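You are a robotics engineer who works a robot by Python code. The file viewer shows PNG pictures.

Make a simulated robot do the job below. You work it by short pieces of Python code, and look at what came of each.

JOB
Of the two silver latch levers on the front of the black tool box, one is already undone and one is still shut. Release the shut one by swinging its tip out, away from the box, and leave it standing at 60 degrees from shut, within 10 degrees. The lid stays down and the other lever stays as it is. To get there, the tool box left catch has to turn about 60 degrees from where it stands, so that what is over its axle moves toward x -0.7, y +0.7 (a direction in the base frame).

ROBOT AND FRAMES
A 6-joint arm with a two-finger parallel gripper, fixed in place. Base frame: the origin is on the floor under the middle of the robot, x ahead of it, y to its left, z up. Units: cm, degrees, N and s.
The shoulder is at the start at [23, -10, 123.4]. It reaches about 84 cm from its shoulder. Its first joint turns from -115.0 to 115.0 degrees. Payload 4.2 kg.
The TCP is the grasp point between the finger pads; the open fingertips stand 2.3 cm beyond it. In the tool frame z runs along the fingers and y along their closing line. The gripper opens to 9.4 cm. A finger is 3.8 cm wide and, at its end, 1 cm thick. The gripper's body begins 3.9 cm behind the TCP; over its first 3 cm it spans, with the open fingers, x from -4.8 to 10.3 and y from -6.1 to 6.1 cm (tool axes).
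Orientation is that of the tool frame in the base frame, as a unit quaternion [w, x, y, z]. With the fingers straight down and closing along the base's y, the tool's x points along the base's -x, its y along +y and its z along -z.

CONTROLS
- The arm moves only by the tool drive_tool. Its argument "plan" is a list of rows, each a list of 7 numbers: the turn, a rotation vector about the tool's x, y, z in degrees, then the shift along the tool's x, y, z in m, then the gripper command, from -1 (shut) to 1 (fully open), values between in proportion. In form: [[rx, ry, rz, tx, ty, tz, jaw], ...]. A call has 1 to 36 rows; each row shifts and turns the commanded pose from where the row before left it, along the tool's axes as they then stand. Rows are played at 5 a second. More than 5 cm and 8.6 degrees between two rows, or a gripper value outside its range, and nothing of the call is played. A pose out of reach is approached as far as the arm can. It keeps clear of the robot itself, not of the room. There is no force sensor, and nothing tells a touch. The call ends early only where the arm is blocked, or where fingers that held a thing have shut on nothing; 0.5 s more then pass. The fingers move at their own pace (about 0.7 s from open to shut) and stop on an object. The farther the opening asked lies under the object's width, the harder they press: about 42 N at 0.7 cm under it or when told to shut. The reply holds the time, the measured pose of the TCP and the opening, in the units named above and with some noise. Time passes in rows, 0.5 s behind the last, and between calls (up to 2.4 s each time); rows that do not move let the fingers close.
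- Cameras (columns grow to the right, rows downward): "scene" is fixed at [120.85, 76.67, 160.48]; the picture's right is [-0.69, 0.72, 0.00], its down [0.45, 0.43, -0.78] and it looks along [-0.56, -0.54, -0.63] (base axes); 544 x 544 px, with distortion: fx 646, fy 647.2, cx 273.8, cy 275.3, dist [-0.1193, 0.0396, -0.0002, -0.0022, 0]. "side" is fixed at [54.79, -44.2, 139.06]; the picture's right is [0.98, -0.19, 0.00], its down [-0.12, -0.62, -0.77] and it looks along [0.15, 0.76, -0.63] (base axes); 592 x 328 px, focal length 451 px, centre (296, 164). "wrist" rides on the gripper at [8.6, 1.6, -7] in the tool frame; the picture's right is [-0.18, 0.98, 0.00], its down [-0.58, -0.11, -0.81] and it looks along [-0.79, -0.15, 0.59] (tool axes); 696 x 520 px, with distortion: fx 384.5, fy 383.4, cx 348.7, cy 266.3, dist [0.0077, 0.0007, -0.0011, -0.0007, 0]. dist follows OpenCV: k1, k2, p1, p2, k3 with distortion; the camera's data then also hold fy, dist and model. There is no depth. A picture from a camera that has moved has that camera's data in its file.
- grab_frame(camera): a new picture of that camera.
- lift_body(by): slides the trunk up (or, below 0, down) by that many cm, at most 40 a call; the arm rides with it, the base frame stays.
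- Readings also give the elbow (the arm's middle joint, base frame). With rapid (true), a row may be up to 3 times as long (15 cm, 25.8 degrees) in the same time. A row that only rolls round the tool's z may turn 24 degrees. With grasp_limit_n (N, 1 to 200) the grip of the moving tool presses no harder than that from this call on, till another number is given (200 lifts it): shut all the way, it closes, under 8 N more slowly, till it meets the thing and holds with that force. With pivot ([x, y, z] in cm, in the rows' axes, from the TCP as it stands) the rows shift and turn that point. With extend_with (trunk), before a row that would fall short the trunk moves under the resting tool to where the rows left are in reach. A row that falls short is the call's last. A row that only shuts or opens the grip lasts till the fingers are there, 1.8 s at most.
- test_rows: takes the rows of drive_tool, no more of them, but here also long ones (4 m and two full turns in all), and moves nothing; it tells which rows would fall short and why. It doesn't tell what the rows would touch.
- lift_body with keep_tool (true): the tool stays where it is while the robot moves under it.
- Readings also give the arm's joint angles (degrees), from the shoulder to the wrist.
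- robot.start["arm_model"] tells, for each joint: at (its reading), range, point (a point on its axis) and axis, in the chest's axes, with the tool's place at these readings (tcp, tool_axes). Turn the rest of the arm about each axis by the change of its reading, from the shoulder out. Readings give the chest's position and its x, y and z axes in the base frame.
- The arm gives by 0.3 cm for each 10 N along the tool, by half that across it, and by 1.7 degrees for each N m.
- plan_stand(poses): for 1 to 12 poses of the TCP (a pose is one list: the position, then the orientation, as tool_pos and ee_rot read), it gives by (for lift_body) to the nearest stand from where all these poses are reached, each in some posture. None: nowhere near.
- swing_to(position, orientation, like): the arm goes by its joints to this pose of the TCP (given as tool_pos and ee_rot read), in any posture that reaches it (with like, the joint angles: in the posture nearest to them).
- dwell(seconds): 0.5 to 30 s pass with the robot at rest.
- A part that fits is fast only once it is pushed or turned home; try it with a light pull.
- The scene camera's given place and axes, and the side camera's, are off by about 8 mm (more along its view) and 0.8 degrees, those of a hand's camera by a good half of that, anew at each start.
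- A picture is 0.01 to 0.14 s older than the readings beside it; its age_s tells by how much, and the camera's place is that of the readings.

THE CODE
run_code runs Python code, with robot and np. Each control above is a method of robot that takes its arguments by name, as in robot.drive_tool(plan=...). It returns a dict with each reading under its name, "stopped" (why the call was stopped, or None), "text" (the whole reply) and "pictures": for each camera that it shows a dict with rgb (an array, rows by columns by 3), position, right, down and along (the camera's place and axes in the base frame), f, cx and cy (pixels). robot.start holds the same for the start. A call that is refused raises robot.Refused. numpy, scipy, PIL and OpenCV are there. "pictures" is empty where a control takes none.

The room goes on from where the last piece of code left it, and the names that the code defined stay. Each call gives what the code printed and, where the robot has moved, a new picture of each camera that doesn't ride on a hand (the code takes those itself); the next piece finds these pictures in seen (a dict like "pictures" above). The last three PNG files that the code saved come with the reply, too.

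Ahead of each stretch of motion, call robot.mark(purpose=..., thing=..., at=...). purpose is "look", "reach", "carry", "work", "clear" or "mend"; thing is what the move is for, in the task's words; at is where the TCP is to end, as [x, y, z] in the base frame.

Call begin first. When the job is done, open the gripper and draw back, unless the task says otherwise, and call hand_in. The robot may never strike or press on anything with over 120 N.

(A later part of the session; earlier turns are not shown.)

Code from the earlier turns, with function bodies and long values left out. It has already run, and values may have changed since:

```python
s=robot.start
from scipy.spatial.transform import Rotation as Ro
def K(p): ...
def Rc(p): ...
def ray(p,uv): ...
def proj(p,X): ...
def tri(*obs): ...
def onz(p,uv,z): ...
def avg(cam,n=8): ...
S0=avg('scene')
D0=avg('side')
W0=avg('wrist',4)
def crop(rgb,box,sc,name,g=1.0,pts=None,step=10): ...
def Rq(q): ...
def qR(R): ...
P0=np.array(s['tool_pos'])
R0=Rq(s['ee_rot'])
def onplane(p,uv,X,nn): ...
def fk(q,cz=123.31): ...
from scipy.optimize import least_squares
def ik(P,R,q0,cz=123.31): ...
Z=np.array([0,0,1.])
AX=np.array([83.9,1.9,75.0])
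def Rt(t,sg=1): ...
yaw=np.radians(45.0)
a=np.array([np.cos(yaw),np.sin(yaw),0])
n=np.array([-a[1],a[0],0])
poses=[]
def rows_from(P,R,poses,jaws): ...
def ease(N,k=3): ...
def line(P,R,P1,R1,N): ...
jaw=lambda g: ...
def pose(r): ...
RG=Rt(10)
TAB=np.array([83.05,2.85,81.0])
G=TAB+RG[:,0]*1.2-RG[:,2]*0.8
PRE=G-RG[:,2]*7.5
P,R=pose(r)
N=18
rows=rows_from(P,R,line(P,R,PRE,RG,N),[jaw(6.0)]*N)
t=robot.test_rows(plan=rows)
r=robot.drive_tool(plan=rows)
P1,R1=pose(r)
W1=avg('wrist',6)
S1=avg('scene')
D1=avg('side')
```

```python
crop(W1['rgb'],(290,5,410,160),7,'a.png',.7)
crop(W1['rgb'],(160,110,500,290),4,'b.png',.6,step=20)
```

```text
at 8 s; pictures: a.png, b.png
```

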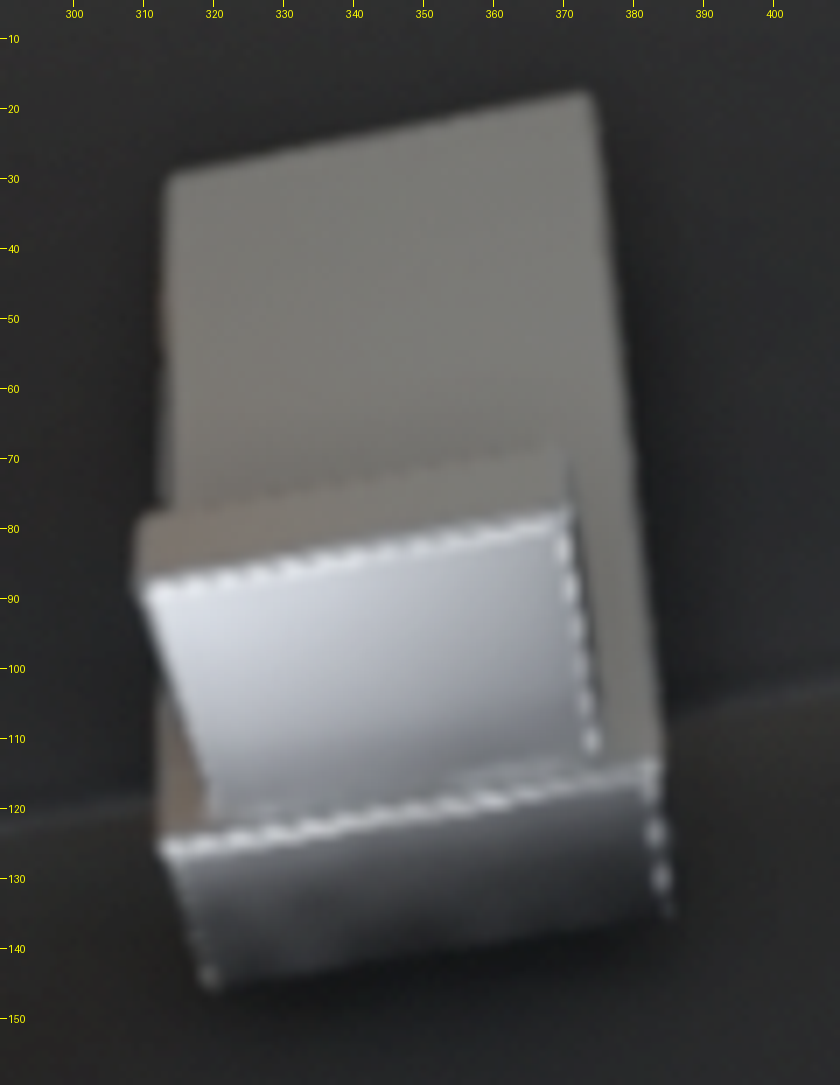

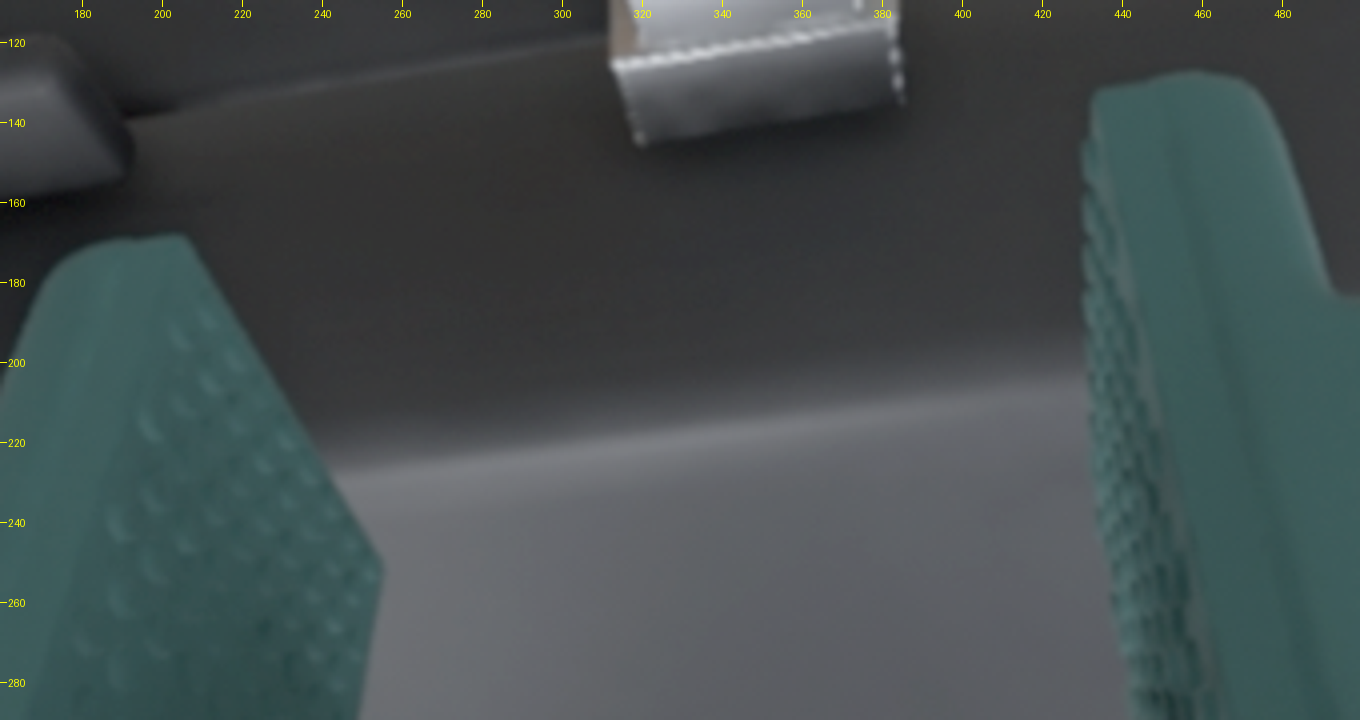

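```python
def adj(p,d):
    q=dict(p);R=Rc(p);q['position']=np.array(p['position'])+R@d[:3]
    R2=R@Ro.from_rotvec(np.radians(d[3:6])).as_matrix();q['right'],q['down'],q['along']=R2.T;return q
# latch params: ox,oy,oz (top outer edge centre of plate), yaw, L, W, wt, lt, dt, hook ; finger w, zt, extra gap
names='ox oy oz yaw L W wt lt dt hook fw zt eg'.split()
x0=np.r_[np.zeros(18),83.6,2.3,81.1,45,6.4,3.0,2.4,1.6,0.2,1.3,1.85,2.3,0.0]
sg=np.r_[[.6,.6,1.2,.6,.6,.6]*2,[.35,.35,.7,.4,.4,.4],5,5,5,.7,2,1,1,1,.3,1,.08,.08,.08]
def LP(m,name,sd,th=0,axo=(-0.4,0.5)):
    y=np.radians(m['yaw']);a=np.array([np.cos(y),np.sin(y),0]);n=np.array([-a[1],a[0],0]);O=np.array([m['ox'],m['oy'],m['oz']])
    c={'top':(m['W']/2,0,0),'bot':(m['W']/2,0,-m['L']),'tab':(m['wt']/2,m['lt'],-m['dt']),'root':(m['wt']/2,0,-m['dt']),'hook':(m['W']/2,-m['hook'],0)}[name]
    X=O+a*sd*c[0]+n*c[1]+Z*c[2]
    A=O+n*axo[0]+Z*(axo[1]-m['L'])
    return A+Ro.from_rotvec(np.cross(Z,n)*np.radians(th)).as_matrix()@(X-A)
lobs=[(S0,0,'tab',1,(116.5,355.3)),(S0,0,'tab',-1,(118.6,344.7)),(S0,0,'top',1,(107.3,355.5)),(S0,0,'top',-1,(109.5,342.5)),(S0,0,'hook',1,(99.7,355.3)),(S0,0,'hook',-1,(102.5,342.5)),(S0,0,'bot',1,(112.5,379.7)),(S0,0,'bot',-1,(114.8,367)),
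(D0,1,'tab',1,(402,229.3)),(D0,1,'tab',-1,(396.8,237.7)),(D0,1,'top',1,(412,231.3)),(D0,1,'top',-1,(405,242.5)),
(W0,2,'bot',1,(260.3,357.3)),(W0,2,'bot',-1,(243.8,353)),
(W1,2,'bot',1,(374.3,17)),(W1,2,'bot',-1,(313.2,29.5)),(W1,2,'tab',1,(371,78.3)),(W1,2,'tab',-1,(309,89)),(W1,2,'top',1,(384,114.3)),(W1,2,'top',-1,(312,126)),(W1,2,'root',1,(375.3,112)),(W1,2,'root',-1,(319,121.5)),(W1,2,'hook',1,(386,135.5)),(W1,2,'hook',-1,(318.3,146))]
f0=(P0,R0,9.39);f1=(P1,R1,5.98)
fobs=[(S1,0,f1,-1,1,.9,(99.5,339.3)),(S1,0,f1,1,1,.9,(123.3,342.5)),(D1,1,f1,1,-1,.9,(379.7,221.7)),(D1,1,f1,-1,-1,.9,(404,228)),(D1,1,f1,-1,1,0,(419.3,203)),
(S0,0,f0,-1,1,.9,(439.5,240.7)),(S0,0,f0,-1,-1,.9,(388.3,216)),(S0,0,f0,-1,-1,0,(392,217.5)),(S0,0,f0,1,-1,0,(403,209)),
(D0,1,f0,1,-1,.9,(67,140.5)),(D0,1,f0,-1,-1,.9,(90.5,137.7)),(D0,1,f0,-1,1,0,(99,105)),
(W0,2,f0,1,-1,0,(149,178)),(W0,2,f0,-1,-1,0,(210,257)),(W0,2,f0,1,1,0,(503.5,121.5)),(W0,2,f0,-1,1,0,(488.5,217)),
(W1,2,f1,1,-1,0,(205.5,167.5)),(W1,2,f1,-1,-1,0,(255.5,250.5)),(W1,2,f1,1,1,0,(432.5,132))]
def res(x):
    m=dict(zip(names,x[18:]));o=[]
    for p,c,nm,sd,uv in lobs:
        o+=list((proj(adj(p,x[6*c:6*c+6]),LP(m,nm,sd))[0]-uv)/(1.2 if c==2 else .5))
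    for p,c,(P,R,g),sx,sy,t,uv in fobs:
        X=P+R@np.array([sx*m['fw'],sy*(g/2+t+m['eg']),m['zt']])
        o+=list((proj(adj(p,x[6*c:6*c+6]),X)[0]-uv)/(2 if c==2 else .7))
    return np.r_[o,(x-x0)/sg]
sol=least_squares(res,x0);x=sol.x;sd_=np.sqrt(np.diag(np.linalg.inv(sol.jac.T@sol.jac)))
print(sol.cost,x[:18].reshape(3,6));m=dict(zip(names,x[18:]))
for k,v,e in zip(names,x[18:],sd_[18:]):print(k,round(v,2),round(e,2))
print(sol.fun[:-len(x0)].reshape(-1,2).T)
Sa=adj(S0,x[:6]);Da=adj(D0,x[6:12])
yw=np.radians(m['yaw']);a=np.array([np.cos(yw),np.sin(yw),0]);n=np.array([-a[1],a[0],0]);O=np.array([m['ox'],m['oy'],m['oz']])
B=np.array([a,n,Z])
print('lip',B@(tri((Sa,(117.5,320.5)),(Da,(386,271)))[0]-O),B@(tri((Sa,(122.5,297.5)),(Da,(366.5,301.5)))[0]-O))
for uv in [(103.5,372.5),(109,372.5),(105,379.5),(111,379.5),(112.5,379.7)]:
    print('block',B@(onplane(Sa,uv,O+a*1.5,a)-O))
```

```text
23.63053348955492 [[ 0.23 -0.15 -0.46 -0.18  0.62  0.01]
 [-0.42 -0.27  0.97  0.1   0.23 -0.2 ]
 [ 0.51 -0.51  0.94 -0.45  0.2   0.13]]
ox 83.2 0.04
oy 3.32 0.05
oz 81.17 0.11
yaw 44.98 0.42
L 6.3 0.08
W 3.0 0.04
wt 2.36 0.05
lt 1.59 0.04
dt 0.19 0.05
hook 1.2 0.05
fw 1.86 0.02
zt 2.28 0.08
eg 0.08 0.03
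[[-0.08 -0.17 -1.15  0.07  0.13  0.41 -0.09  0.46  0.76 -0.27 -0.01 -0.24
  -0.15  0.37 -0.07 -0.47 -0.13 -0.14 -0.03 -0.33  0.36  0.13  0.49  0.34
   0.79 -0.28  0.98 -2.12  0.78  0.38 -0.37 -0.04  0.2   0.06 -0.23  0.21
  -0.52  0.24 -0.72 -1.16  0.39  0.82  1.  ]
 [-1.72 -0.15 -0.74  0.3  -0.17  0.47  0.44  0.82 -0.    0.4  -0.01 -0.13
   0.08  0.57  0.4   0.29 -0.36 -0.08 -0.31 -0.19 -0.17 -0.3   0.12  0.16
   1.04 -0.03 -0.18  0.66 -1.09 -0.36 -0.52  0.02  0.91 -0.57  0.03  0.75
  -1.32 -1.14 -1.24  1.79  0.95  0.61  0.8 ]]
lip [-8.    0.27 -0.8 ] [-14.61   0.25  -0.97]
block [ 1.5  -1.27 -4.33]
block [ 1.5  -0.3  -4.35]
block [ 1.5  -1.3  -6.15]
block [ 1.5  -0.23 -6.17]
block [ 1.5   0.02 -6.23]
at 8 s; pictures: none, as the robot has not moved
```

```python
O2=O-a*22.6
for nm,uv in [('bot inner',(124.5,295)),('bot outer',(125,296.7)),('mid edge',(135,294.3)),('edge',(146,292.3)),('top outer',(151.8,293)),('hook end top',(151.5,288.3)),('hook end under',(149.3,288.5)),('block top',(122.5,290.3)),('block top o',(126.5,290.5)),('keeper',(120,275)),('keeper',(123.7,275)),('keeper b',(124,277.5))]:
    print(nm,B@(onplane(Sa,uv,O2+a*1.5,a)-O2))
pts=[]
for axo,th in [((-0.55,0.3),80)]:
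    for nm in ('top','bot','tab','hook'):
        for sd in (1,-1):
            pts.append(proj(Sa,LP(m,nm,sd,th,axo)-a*22.6)[0])
crop(S0['rgb'],(110,260,170,312),16,'b.png',.5,step=5,pts=pts)
```

```text
bot inner [ 1.5  -1.04 -5.92]
bot outer [ 1.5  -1.   -6.38]
mid edge [ 1.5   1.12 -5.78]
edge [ 1.5   3.42 -5.29]
top outer [ 1.5   4.57 -5.5 ]
hook end top [ 1.5   4.65 -4.25]
hook end under [ 1.5  4.2 -4.3]
block top [ 1.5  -1.27 -4.66]
block top o [ 1.5  -0.47 -4.73]
keeper [ 1.5  -1.21 -0.69]
keeper [ 1.5  -0.47 -0.71]
keeper b [ 1.5  -0.5  -1.34]
at 8 s; pictures: b.png
```

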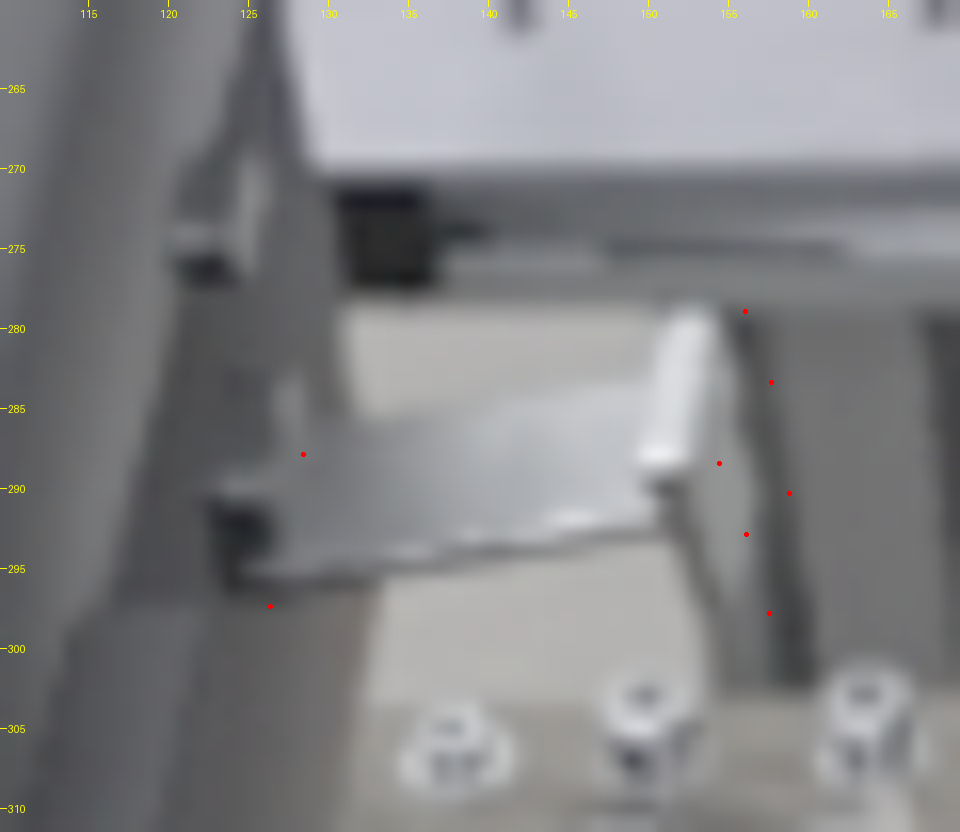

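```python
AX=O-n*0.65-Z*5.45
RG=Rt(10);G=O+n*2.45+Z*0.2
robot.mark(purpose='reach',thing='tab of the shut latch lever',at=[float(v) for v in G])
N=6
rows=rows_from(P1,R1,line(P1,R1,G,RG,N),[jaw(g) for g in (6,5.6,5.2,4.8,4.4,4.0)])+[[0,0,0,0,0,0,-1]]
r=robot.drive_tool(plan=rows,grasp_limit_n=25);print(r['text'],G)
P2,R2=pose(r);g2=r['finger_gap']
W2=avg('wrist',4);S2=avg('scene',4);D2=avg('side',4)
crop(W2['rgb'],(0,0,696,420),2,'a.png',.7,step=50,pts=[proj(adj(W2,x[12:18]),LP(m,k,sd))[0] for k in('top','bot','tab','hook') for sd in(1,-1)])
crop(S2['rgb'],(70,280,180,400),8,'b.png',.7)
crop(D2['rgb'],(340,160,460,290),8,'c.png',.8)
```

```text
clock: 11.1
tool_pos: [81.5, 4.94, 81.25]
ee_rot: [0.08, 0.381, 0.92, -0.033]
finger_gap: 2.39
joint angles: [-18.7, 58.6, 0.0, 67.3, 13.5, 48.9, 53.1]
elbow: [53.08, 0.35, 113.82]
joints allow a turn about the tool's z of: [120.0, -220.0]
trunk travel left (down, up): [-57.9, 41.1]
chest position: [22.9, -0.01, 98.69]
chest axes: [[1.0, 0.0, -0.0001], [0.0, 1.0, 0.0], [0.0001, 0.0, 1.0]] [81.46  5.06 81.37]
at 11 s; pictures: scene, side, a.png, b.png, c.png
```

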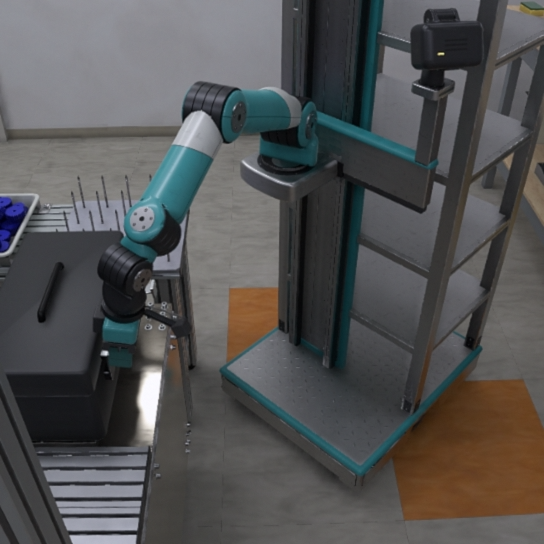

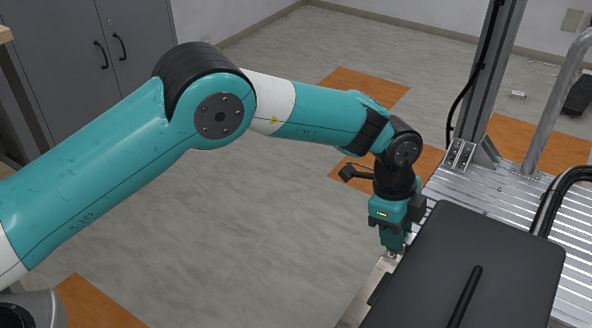

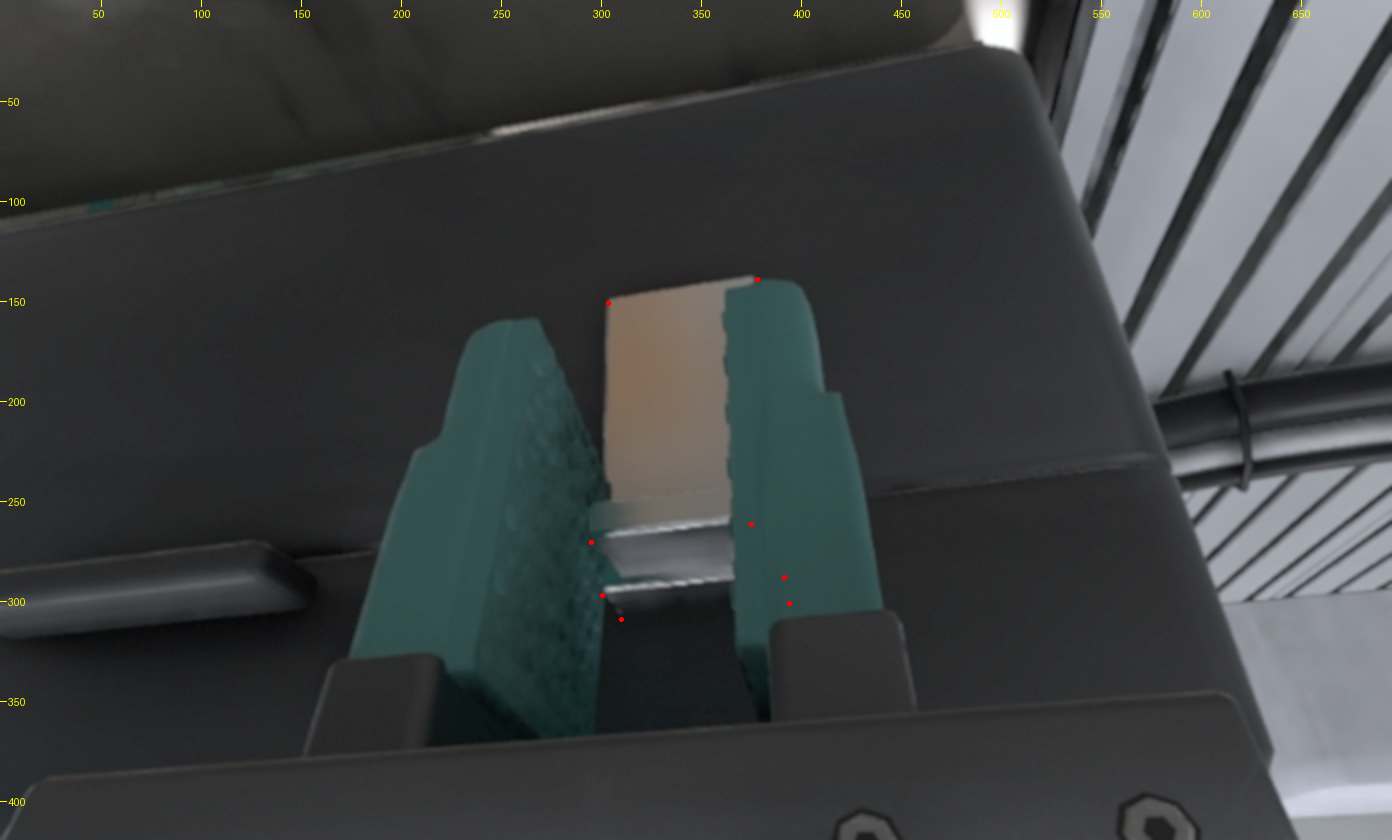

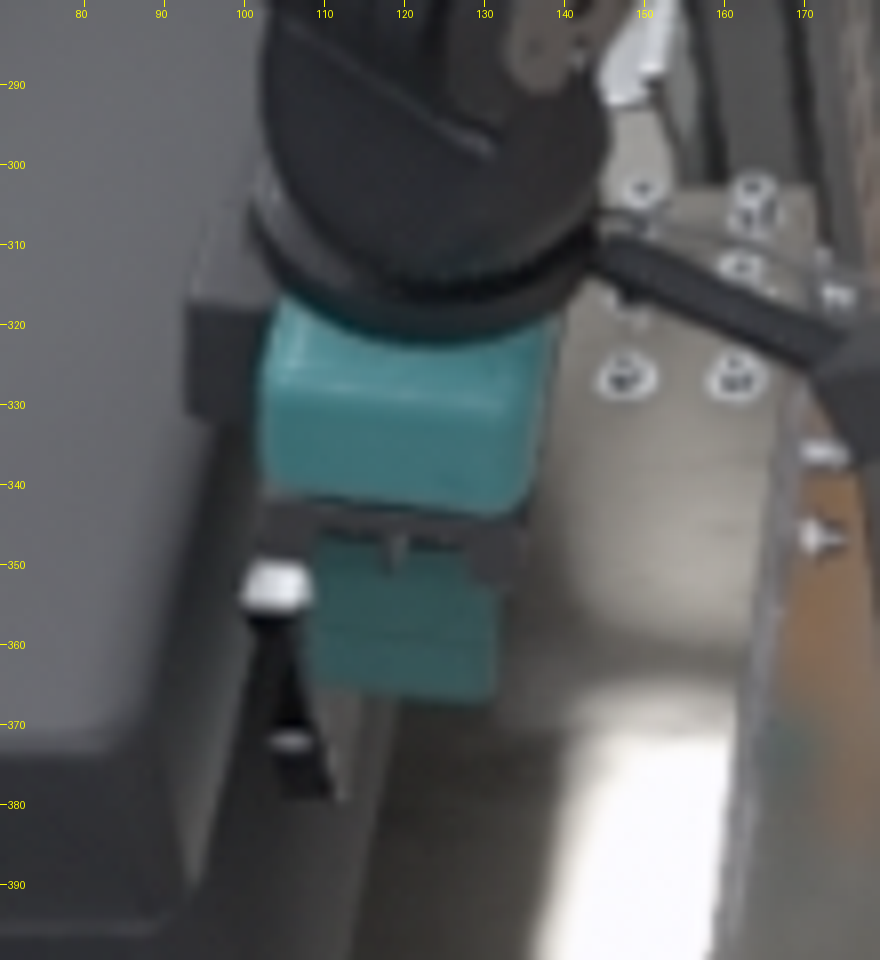

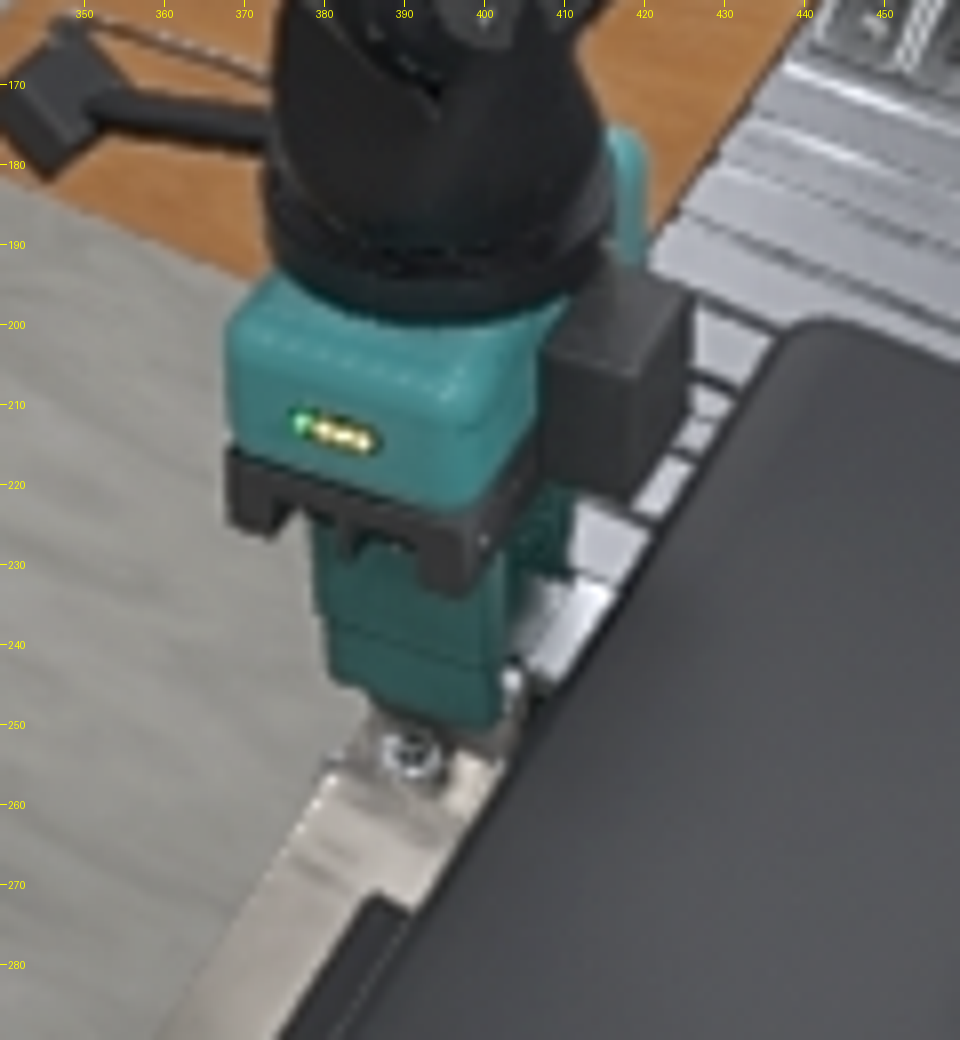

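```python
ax=np.cross(Z,n)
def arc(P,R,A,ths):
    o=[]
    for th in ths:
        q=Ro.from_rotvec(ax*np.radians(th)).as_matrix();o.append((A+q@(P-A),q@R))
    return o
full=arc(P2,R2,AX,60*ease(14,2))
t=robot.test_rows(plan=rows_from(P2,R2,full,[-1]*14));print(t['text'])
if 'every row' in t['text']:
    ps=arc(P2,R2,AX,30*ease(8,2))
    robot.mark(purpose='work',thing='shut latch lever (tool box left catch)',at=[float(v) for v in full[-1][0]])
    r=robot.drive_tool(plan=rows_from(P2,R2,ps,[-1]*8));print(r['text'],ps[-1][0])
    P3,R3=pose(r);print(np.degrees(Ro.from_matrix(R3@R2.T).as_rotvec())@ax)
    W3=avg('wrist',4);S3=avg('scene',4);D3=avg('side',4)
    axo=(-0.65,m['L']-5.45)
    crop(W3['rgb'],(0,0,696,420),2,'a.png',.7,step=50,pts=[proj(adj(W3,x[12:18]),LP(m,k,sd,30,axo))[0] for k in('top','bot','tab','hook') for sd in(1,-1)])
    crop(S3['rgb'],(70,280,180,400),8,'b.png',.7,pts=[proj(Sa,LP(m,k,1,30,axo))[0] for k in('top','bot','hook')])
    crop(D3['rgb'],(340,160,460,290),8,'c.png',.8,pts=[proj(Da,LP(m,k,-1,30,axo))[0] for k in('top','bot','hook')])
```

```text
every row is in reach
clock: 13.0
tool_pos: [79.74, 6.75, 79.2]
ee_rot: [0.319, 0.36, 0.867, -0.13]
finger_gap: 2.38
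joint angles: [-32.4, 61.6, 0.0, 77.1, 43.2, 23.3, 53.3]
elbow: [50.77, 7.29, 111.9]
joints allow a turn about the tool's z of: [110.0, -220.0]
trunk travel left (down, up): [-57.9, 41.1]
chest position: [22.89, -0.01, 98.69]
chest axes: [[1.0, -0.0001, 0.0], [0.0001, 1.0, 0.0], [0.0, 0.0, 1.0]] [79.83  6.61 79.01]
30.365658913102795
at 13 s; pictures: scene, side, a.png, b.png, c.png
```

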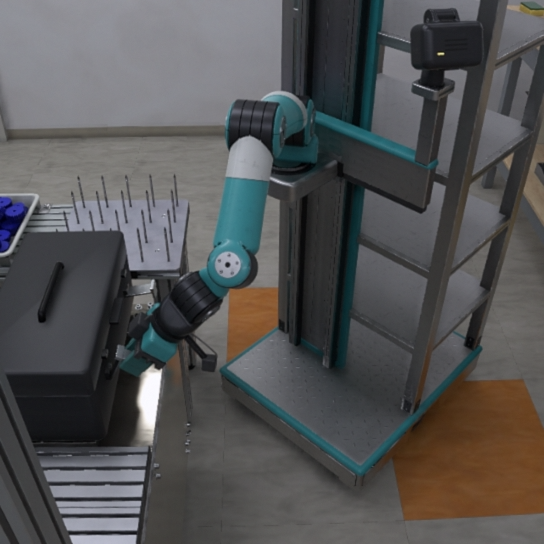

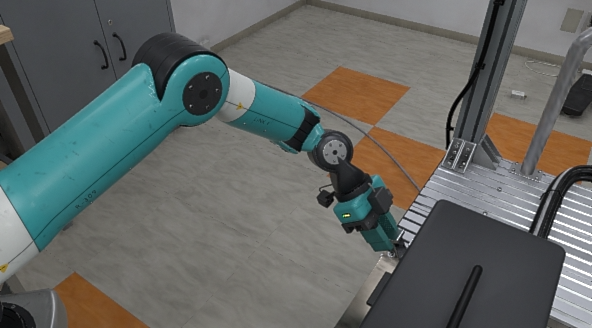

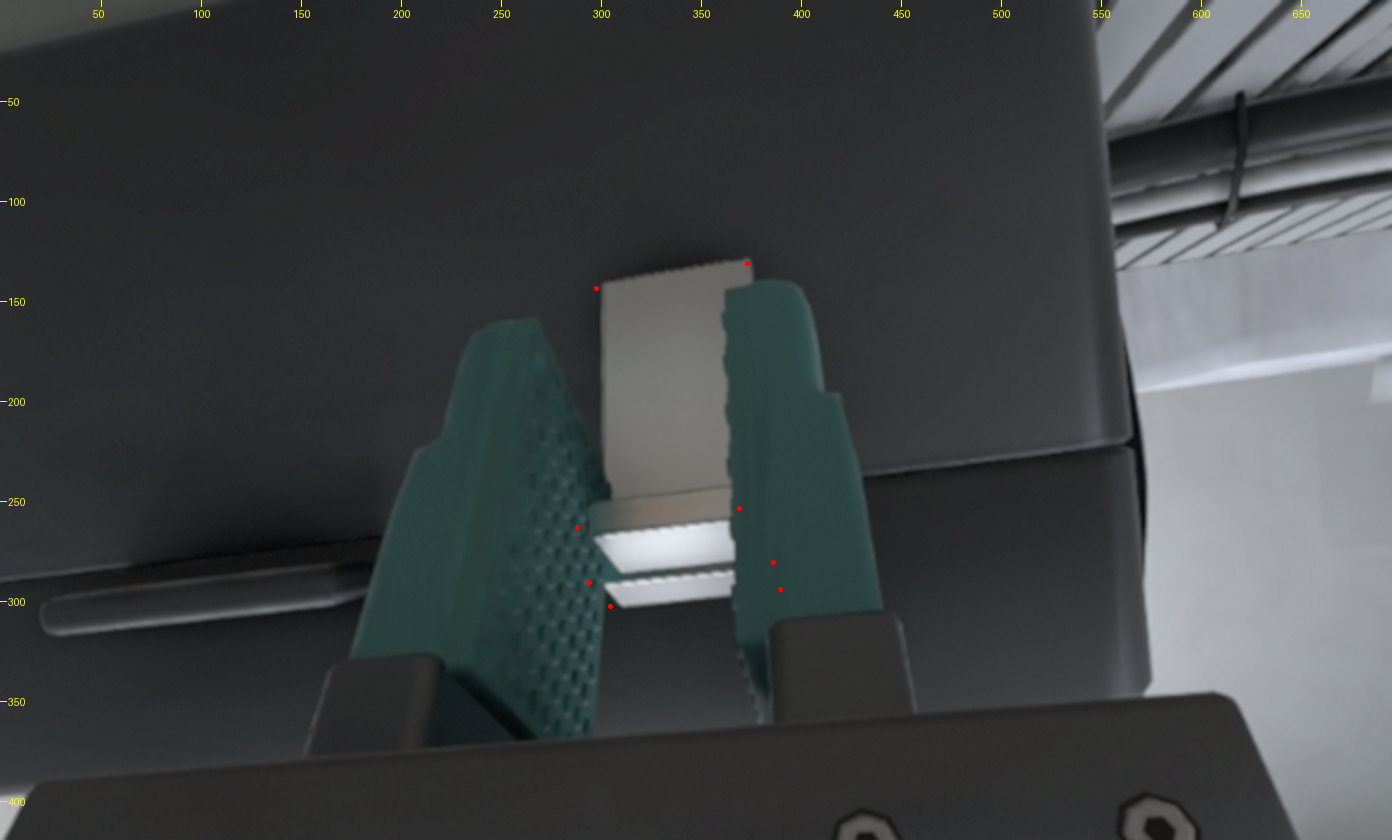

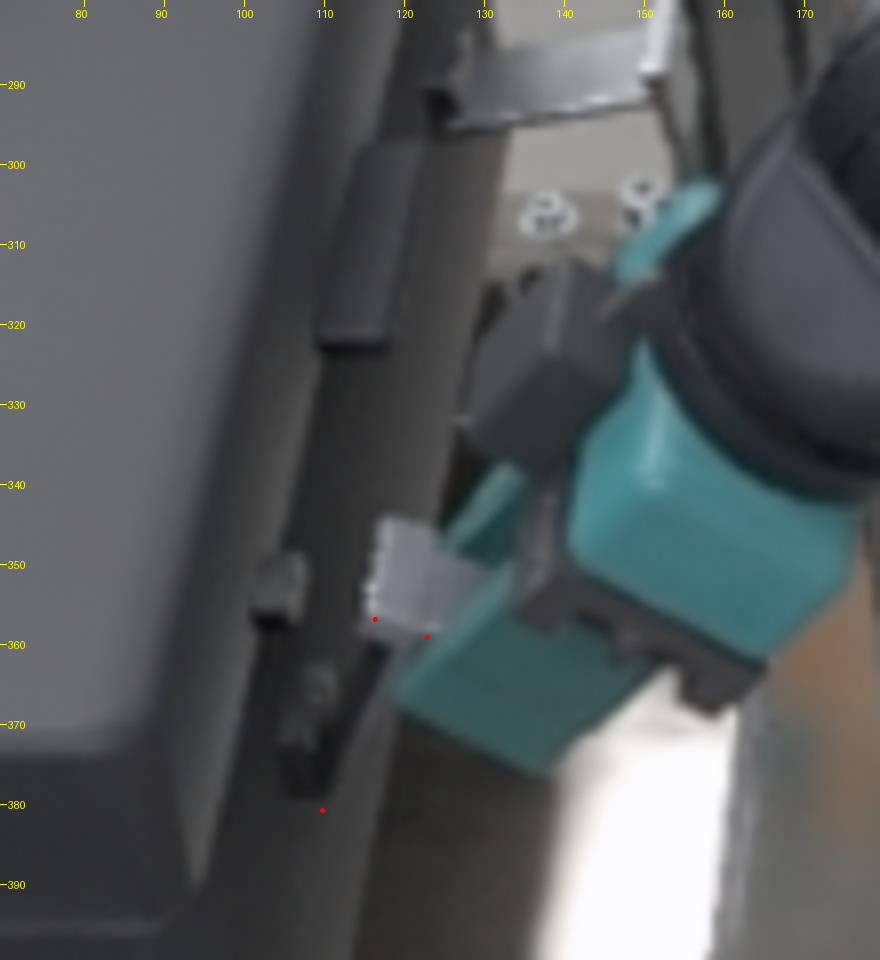

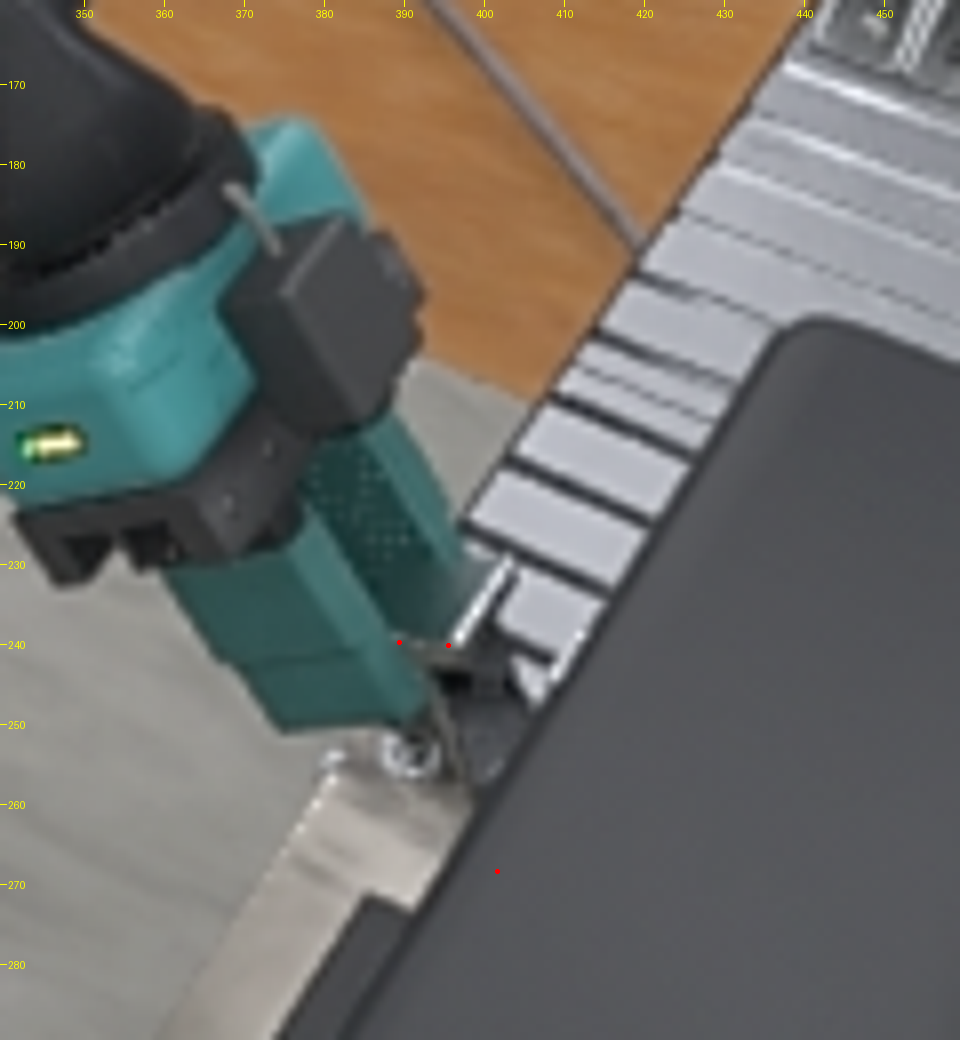

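```python
crop(W2['rgb'],(280,120,390,320),6,'a.png',.6)
crop(W3['rgb'],(280,120,390,320),6,'b.png',.6)
```

```text
at 13 s; pictures: a.png, b.png
```

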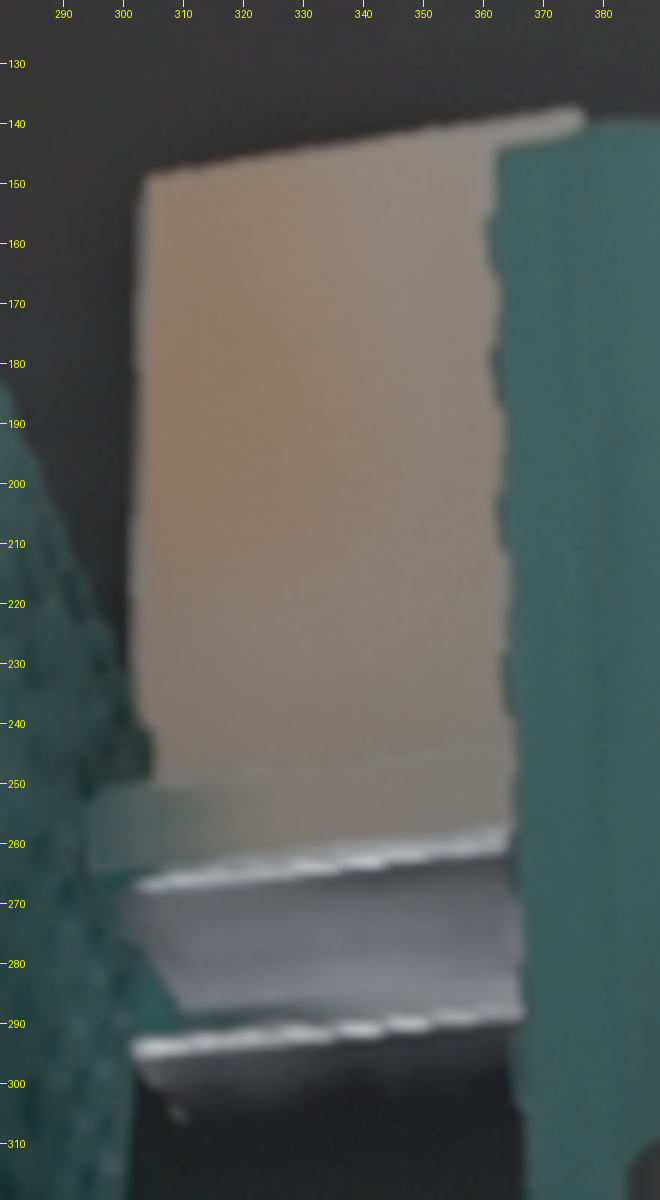

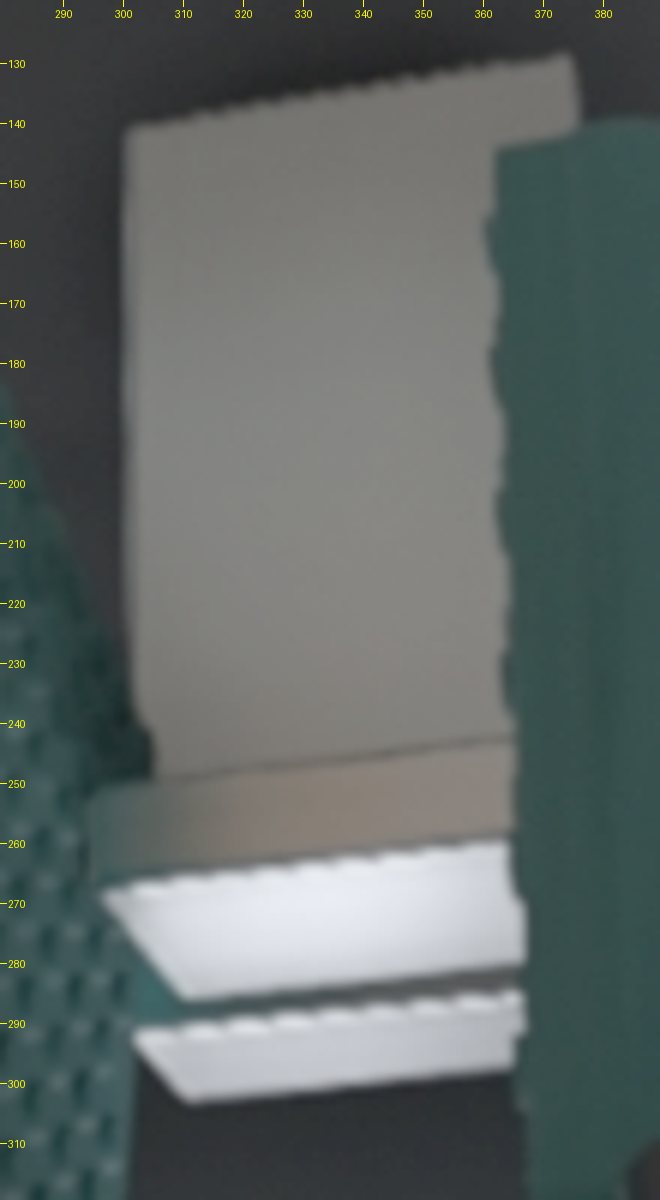

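```python
def fitlever(W,obs,th0):
    Wa=adj(W,x[12:18])
    def f(v):
        q=Ro.from_rotvec(ax*np.radians(v[0])).as_matrix()
        return np.concatenate([proj(Wa,O+B.T@v[1:]+q@(LP(m,k,sd)-O))[0]-uv for k,sd,uv in obs])
    v0=np.r_[th0,B@((LP(m,'top',1,th0,axo)+LP(m,'top',-1,th0,axo))/2-O)]
    r=least_squares(f,v0);return r.x,r.fun
v2,e=fitlever(W2,[('bot',-1,(303.5,148.7)),('bot',1,(376.7,137)),('top',-1,(301.5,294.7)),('root',-1,(309.7,288.5)),('hook',-1,(310,306.8)),('tab',-1,(294.5,268))],0);print(v2,e)
v3,e=fitlever(W3,[('bot',-1,(300.7,140.5)),('bot',1,(374.7,128)),('top',-1,(301.2,292)),('root',-1,(309.7,286.5)),('hook',-1,(310,303.5)),('tab',-1,(294.5,268))],27);print(v3,e)
th=np.radians(v3[0]-v2[0]);Rm=np.array([[np.cos(th),np.sin(th)],[-np.sin(th),np.cos(th)]])
print('turn',np.degrees(th),'axle',np.linalg.solve(np.eye(2)-Rm,v3[2:]-Rm@v2[2:]))
```

```text
[-0.38 -0.01 -0.01 -0.1 ] [-0.4   0.22  0.74  0.04 -1.18 -0.08  0.06 -0.21  0.05 -0.34  0.7   0.34]
[26.75  0.13  2.43 -0.95] [-0.65  0.27  1.32  0.23 -0.96  0.41 -0.11 -0.56 -0.01 -0.85  0.42  0.45]
turn 27.13719359040714 axle [-0.55 -5.59]
at 13 s; pictures: none, as the robot has not moved
```

```python
AX2=O-n*0.4-Z*5.7
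ps=arc(P3,R3,AX2,33.5*ease(7,2))
robot.mark(purpose='work',thing='shut latch lever (tool box left catch)',at=[float(v) for v in ps[-1][0]])
r=robot.drive_tool(plan=rows_from(P3,R3,ps,[-1]*7));print(r['text'],ps[-1][0])
P4,R4=pose(r);print(np.degrees(Ro.from_matrix(R4@R2.T).as_rotvec())@ax)
W4=avg('wrist',4);S4=avg('scene',4);D4=avg('side',4)
axo=(-0.4,m['L']-5.7)
crop(W4['rgb'],(280,110,390,320),6,'a.png',.6)
crop(S4['rgb'],(80,320,180,410),10,'b.png',.7,pts=[proj(Sa,LP(m,k,1,60,axo))[0] for k in('top','bot','hook')])
crop(D4['rgb'],(340,210,440,300),10,'c.png',.8,pts=[proj(Da,LP(m,k,-1,60,axo))[0] for k in('top','bot','hook')])
```

```text
clock: 14.7
tool_pos: [78.92, 7.54, 75.72]
ee_rot: [0.556, 0.306, 0.738, -0.23]
finger_gap: 2.38
joint angles: [-41.9, 82.6, 0.0, 63.4, 74.8, 6.4, 56.4]
elbow: [49.11, 13.31, 99.7]
joints allow a turn about the tool's z of: [110.0, -220.0]
trunk travel left (down, up): [-57.9, 41.1]
chest position: [22.9, -0.01, 98.7]
chest axes: [[1.0, 0.0, -0.0001], [0.0, 1.0, 0.0], [0.0001, 0.0, 1.0]] [78.9   7.59 75.67]
64.03523087414084
at 15 s; pictures: scene, side, a.png, b.png, c.png
```

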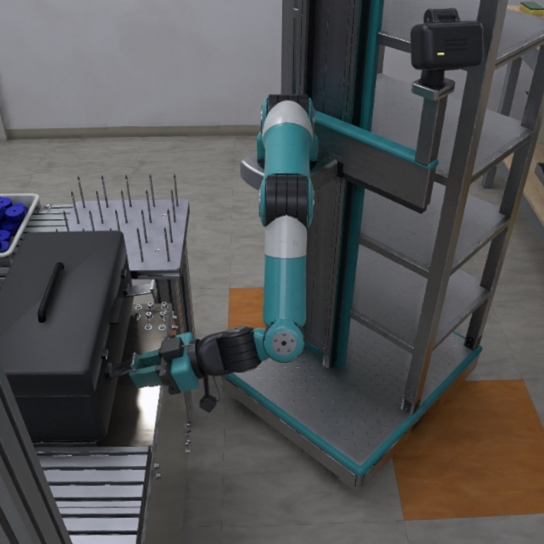

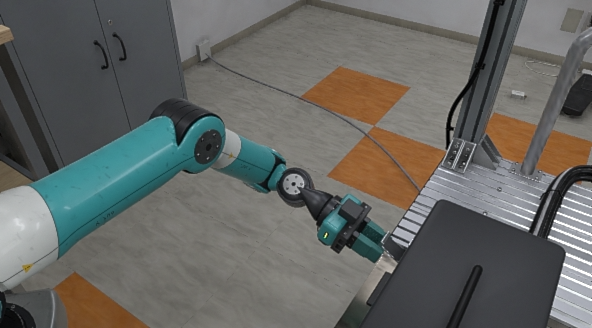

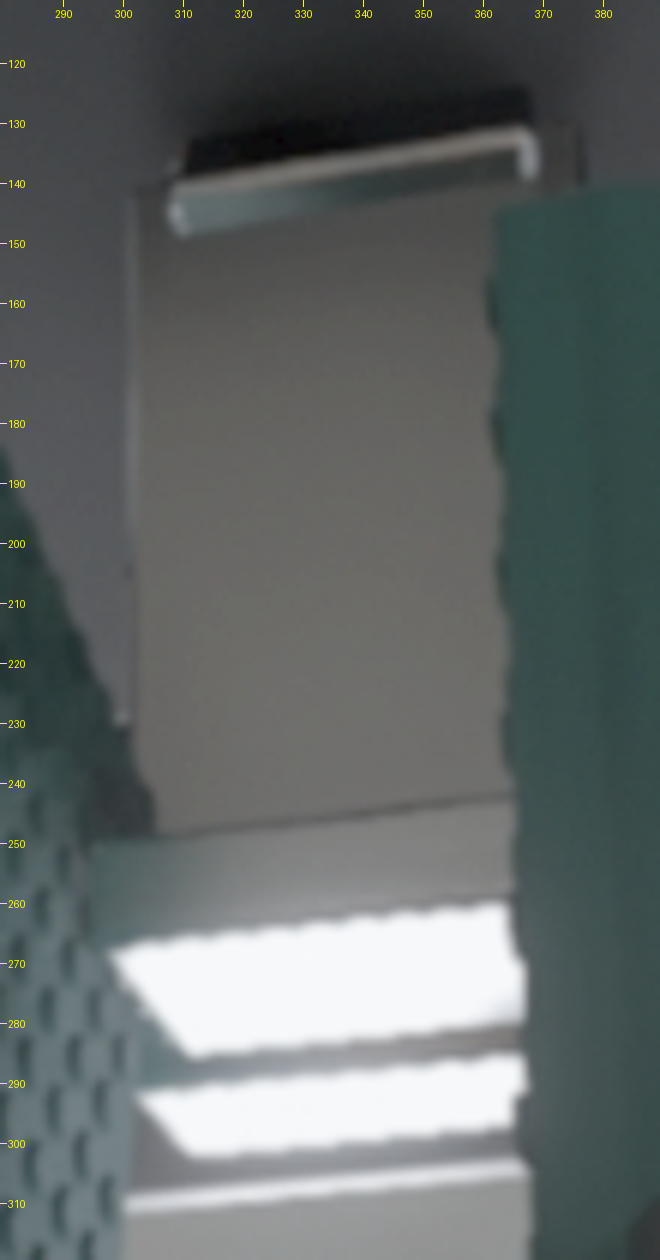

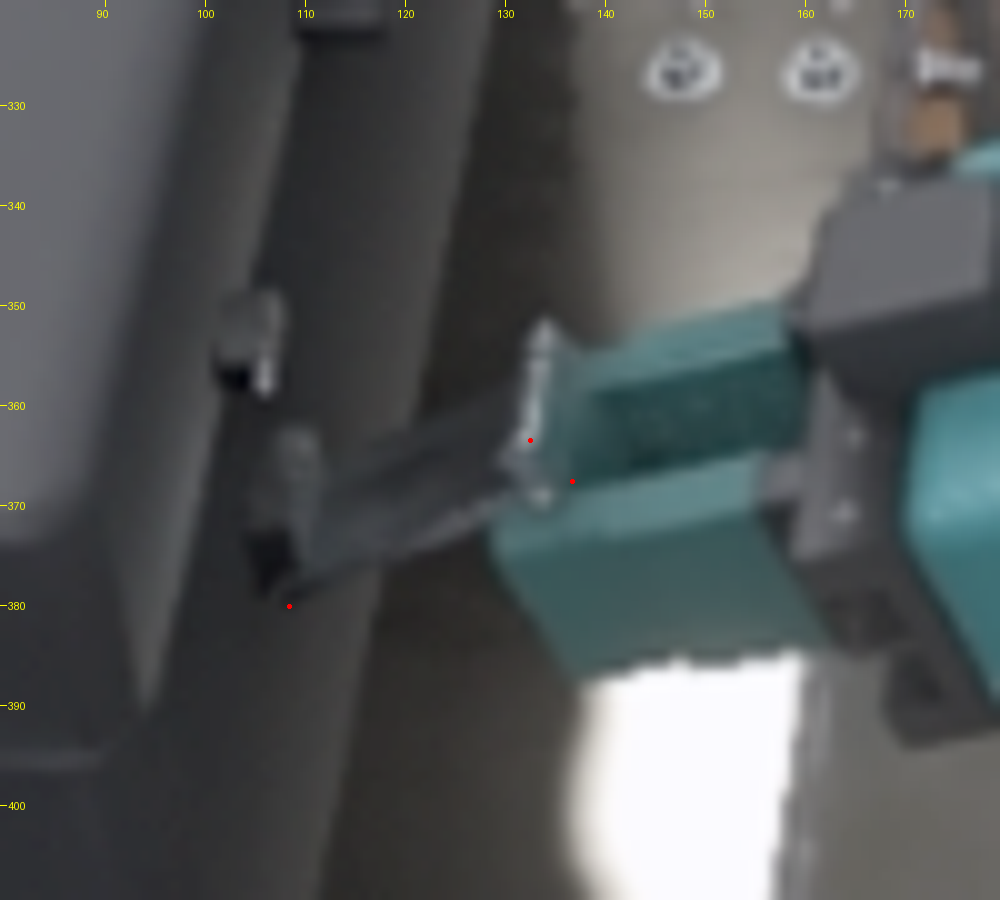

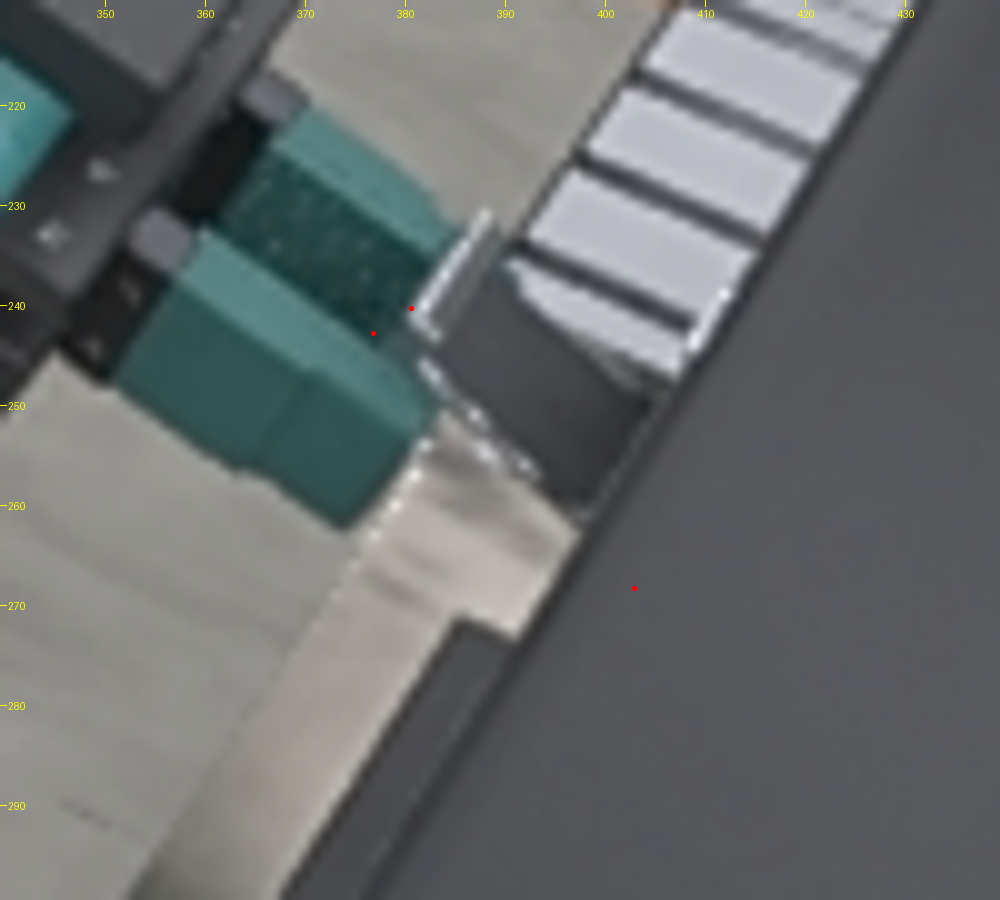

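```python
v4,e=fitlever(W4,[('bot',-1,(301.7,141)),('bot',1,(375.7,129)),('top',-1,(301.8,291.7)),('root',-1,(310.5,286)),('hook',-1,(310.5,302.7)),('tab',-1,(295,268))],60);print(v4,e)
END=P4-R4[:,2]*10
ps=[(P4,R4)]+line(P4,R4,END,R4,5)
rows=rows_from(P4,R4,ps,[jaw(4.8)]+[1]*5);rows[0][:6]=[0]*6
t=robot.test_rows(plan=rows);print(t['text'],ik(END,R4,r['joint angles'],98.7))
if 'every row' in t['text'] and abs(v4[0]-60)<4:
    robot.mark(purpose='clear',thing='released latch lever',at=[float(v) for v in END])
    r=robot.drive_tool(plan=rows);print(r['text'])
    W5=avg('wrist',4);S5=avg('scene',8);D5=avg('side',8)
    crop(W5['rgb'],(0,0,696,420),2,'a.png',.7,step=50,pts=[proj(adj(W5,x[12:18]),LP(m,k,sd,60,axo))[0] for k in('top','bot','tab','hook') for sd in(1,-1)])
    crop(S5['rgb'],(80,260,170,400),8,'b.png',.6,pts=[proj(Sa,LP(m,k,1,60,axo))[0] for k in('top','bot','hook','tab')])
    crop(D5['rgb'],(340,210,440,300),10,'c.png',.8,pts=[proj(Da,LP(m,k,-1,60,axo))[0] for k in('top','bot','hook','tab')])
```

```text
[60.52  0.08  4.63 -3.45] [-0.89  0.42  0.72 -0.08 -0.78  0.37 -0.17 -0.37  0.17 -0.29  0.83 -0.02]
every row is in reach (array([-52.8 ,  78.47,   0.  ,  68.67,  80.39,  15.03,  59.56]), np.float64(0.0))
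clock: 17.1
tool_pos: [72.21, 14.4, 78.31]
ee_rot: [0.551, 0.307, 0.741, -0.228]
finger_gap: 9.41
joint angles: [-52.6, 78.0, 0.0, 69.4, 79.6, 15.1, 60.0]
elbow: [44.29, 17.97, 102.47]
joints allow a turn about the tool's z of: [110.0, -230.0]
trunk travel left (down, up): [-57.9, 41.1]
chest position: [22.9, -0.01, 98.69]
chest axes: [[1.0, 0.0, -0.0001], [0.0, 1.0, 0.0], [0.0001, 0.0, 1.0]]
at 17 s; pictures: scene, side, a.png, b.png, c.png
```

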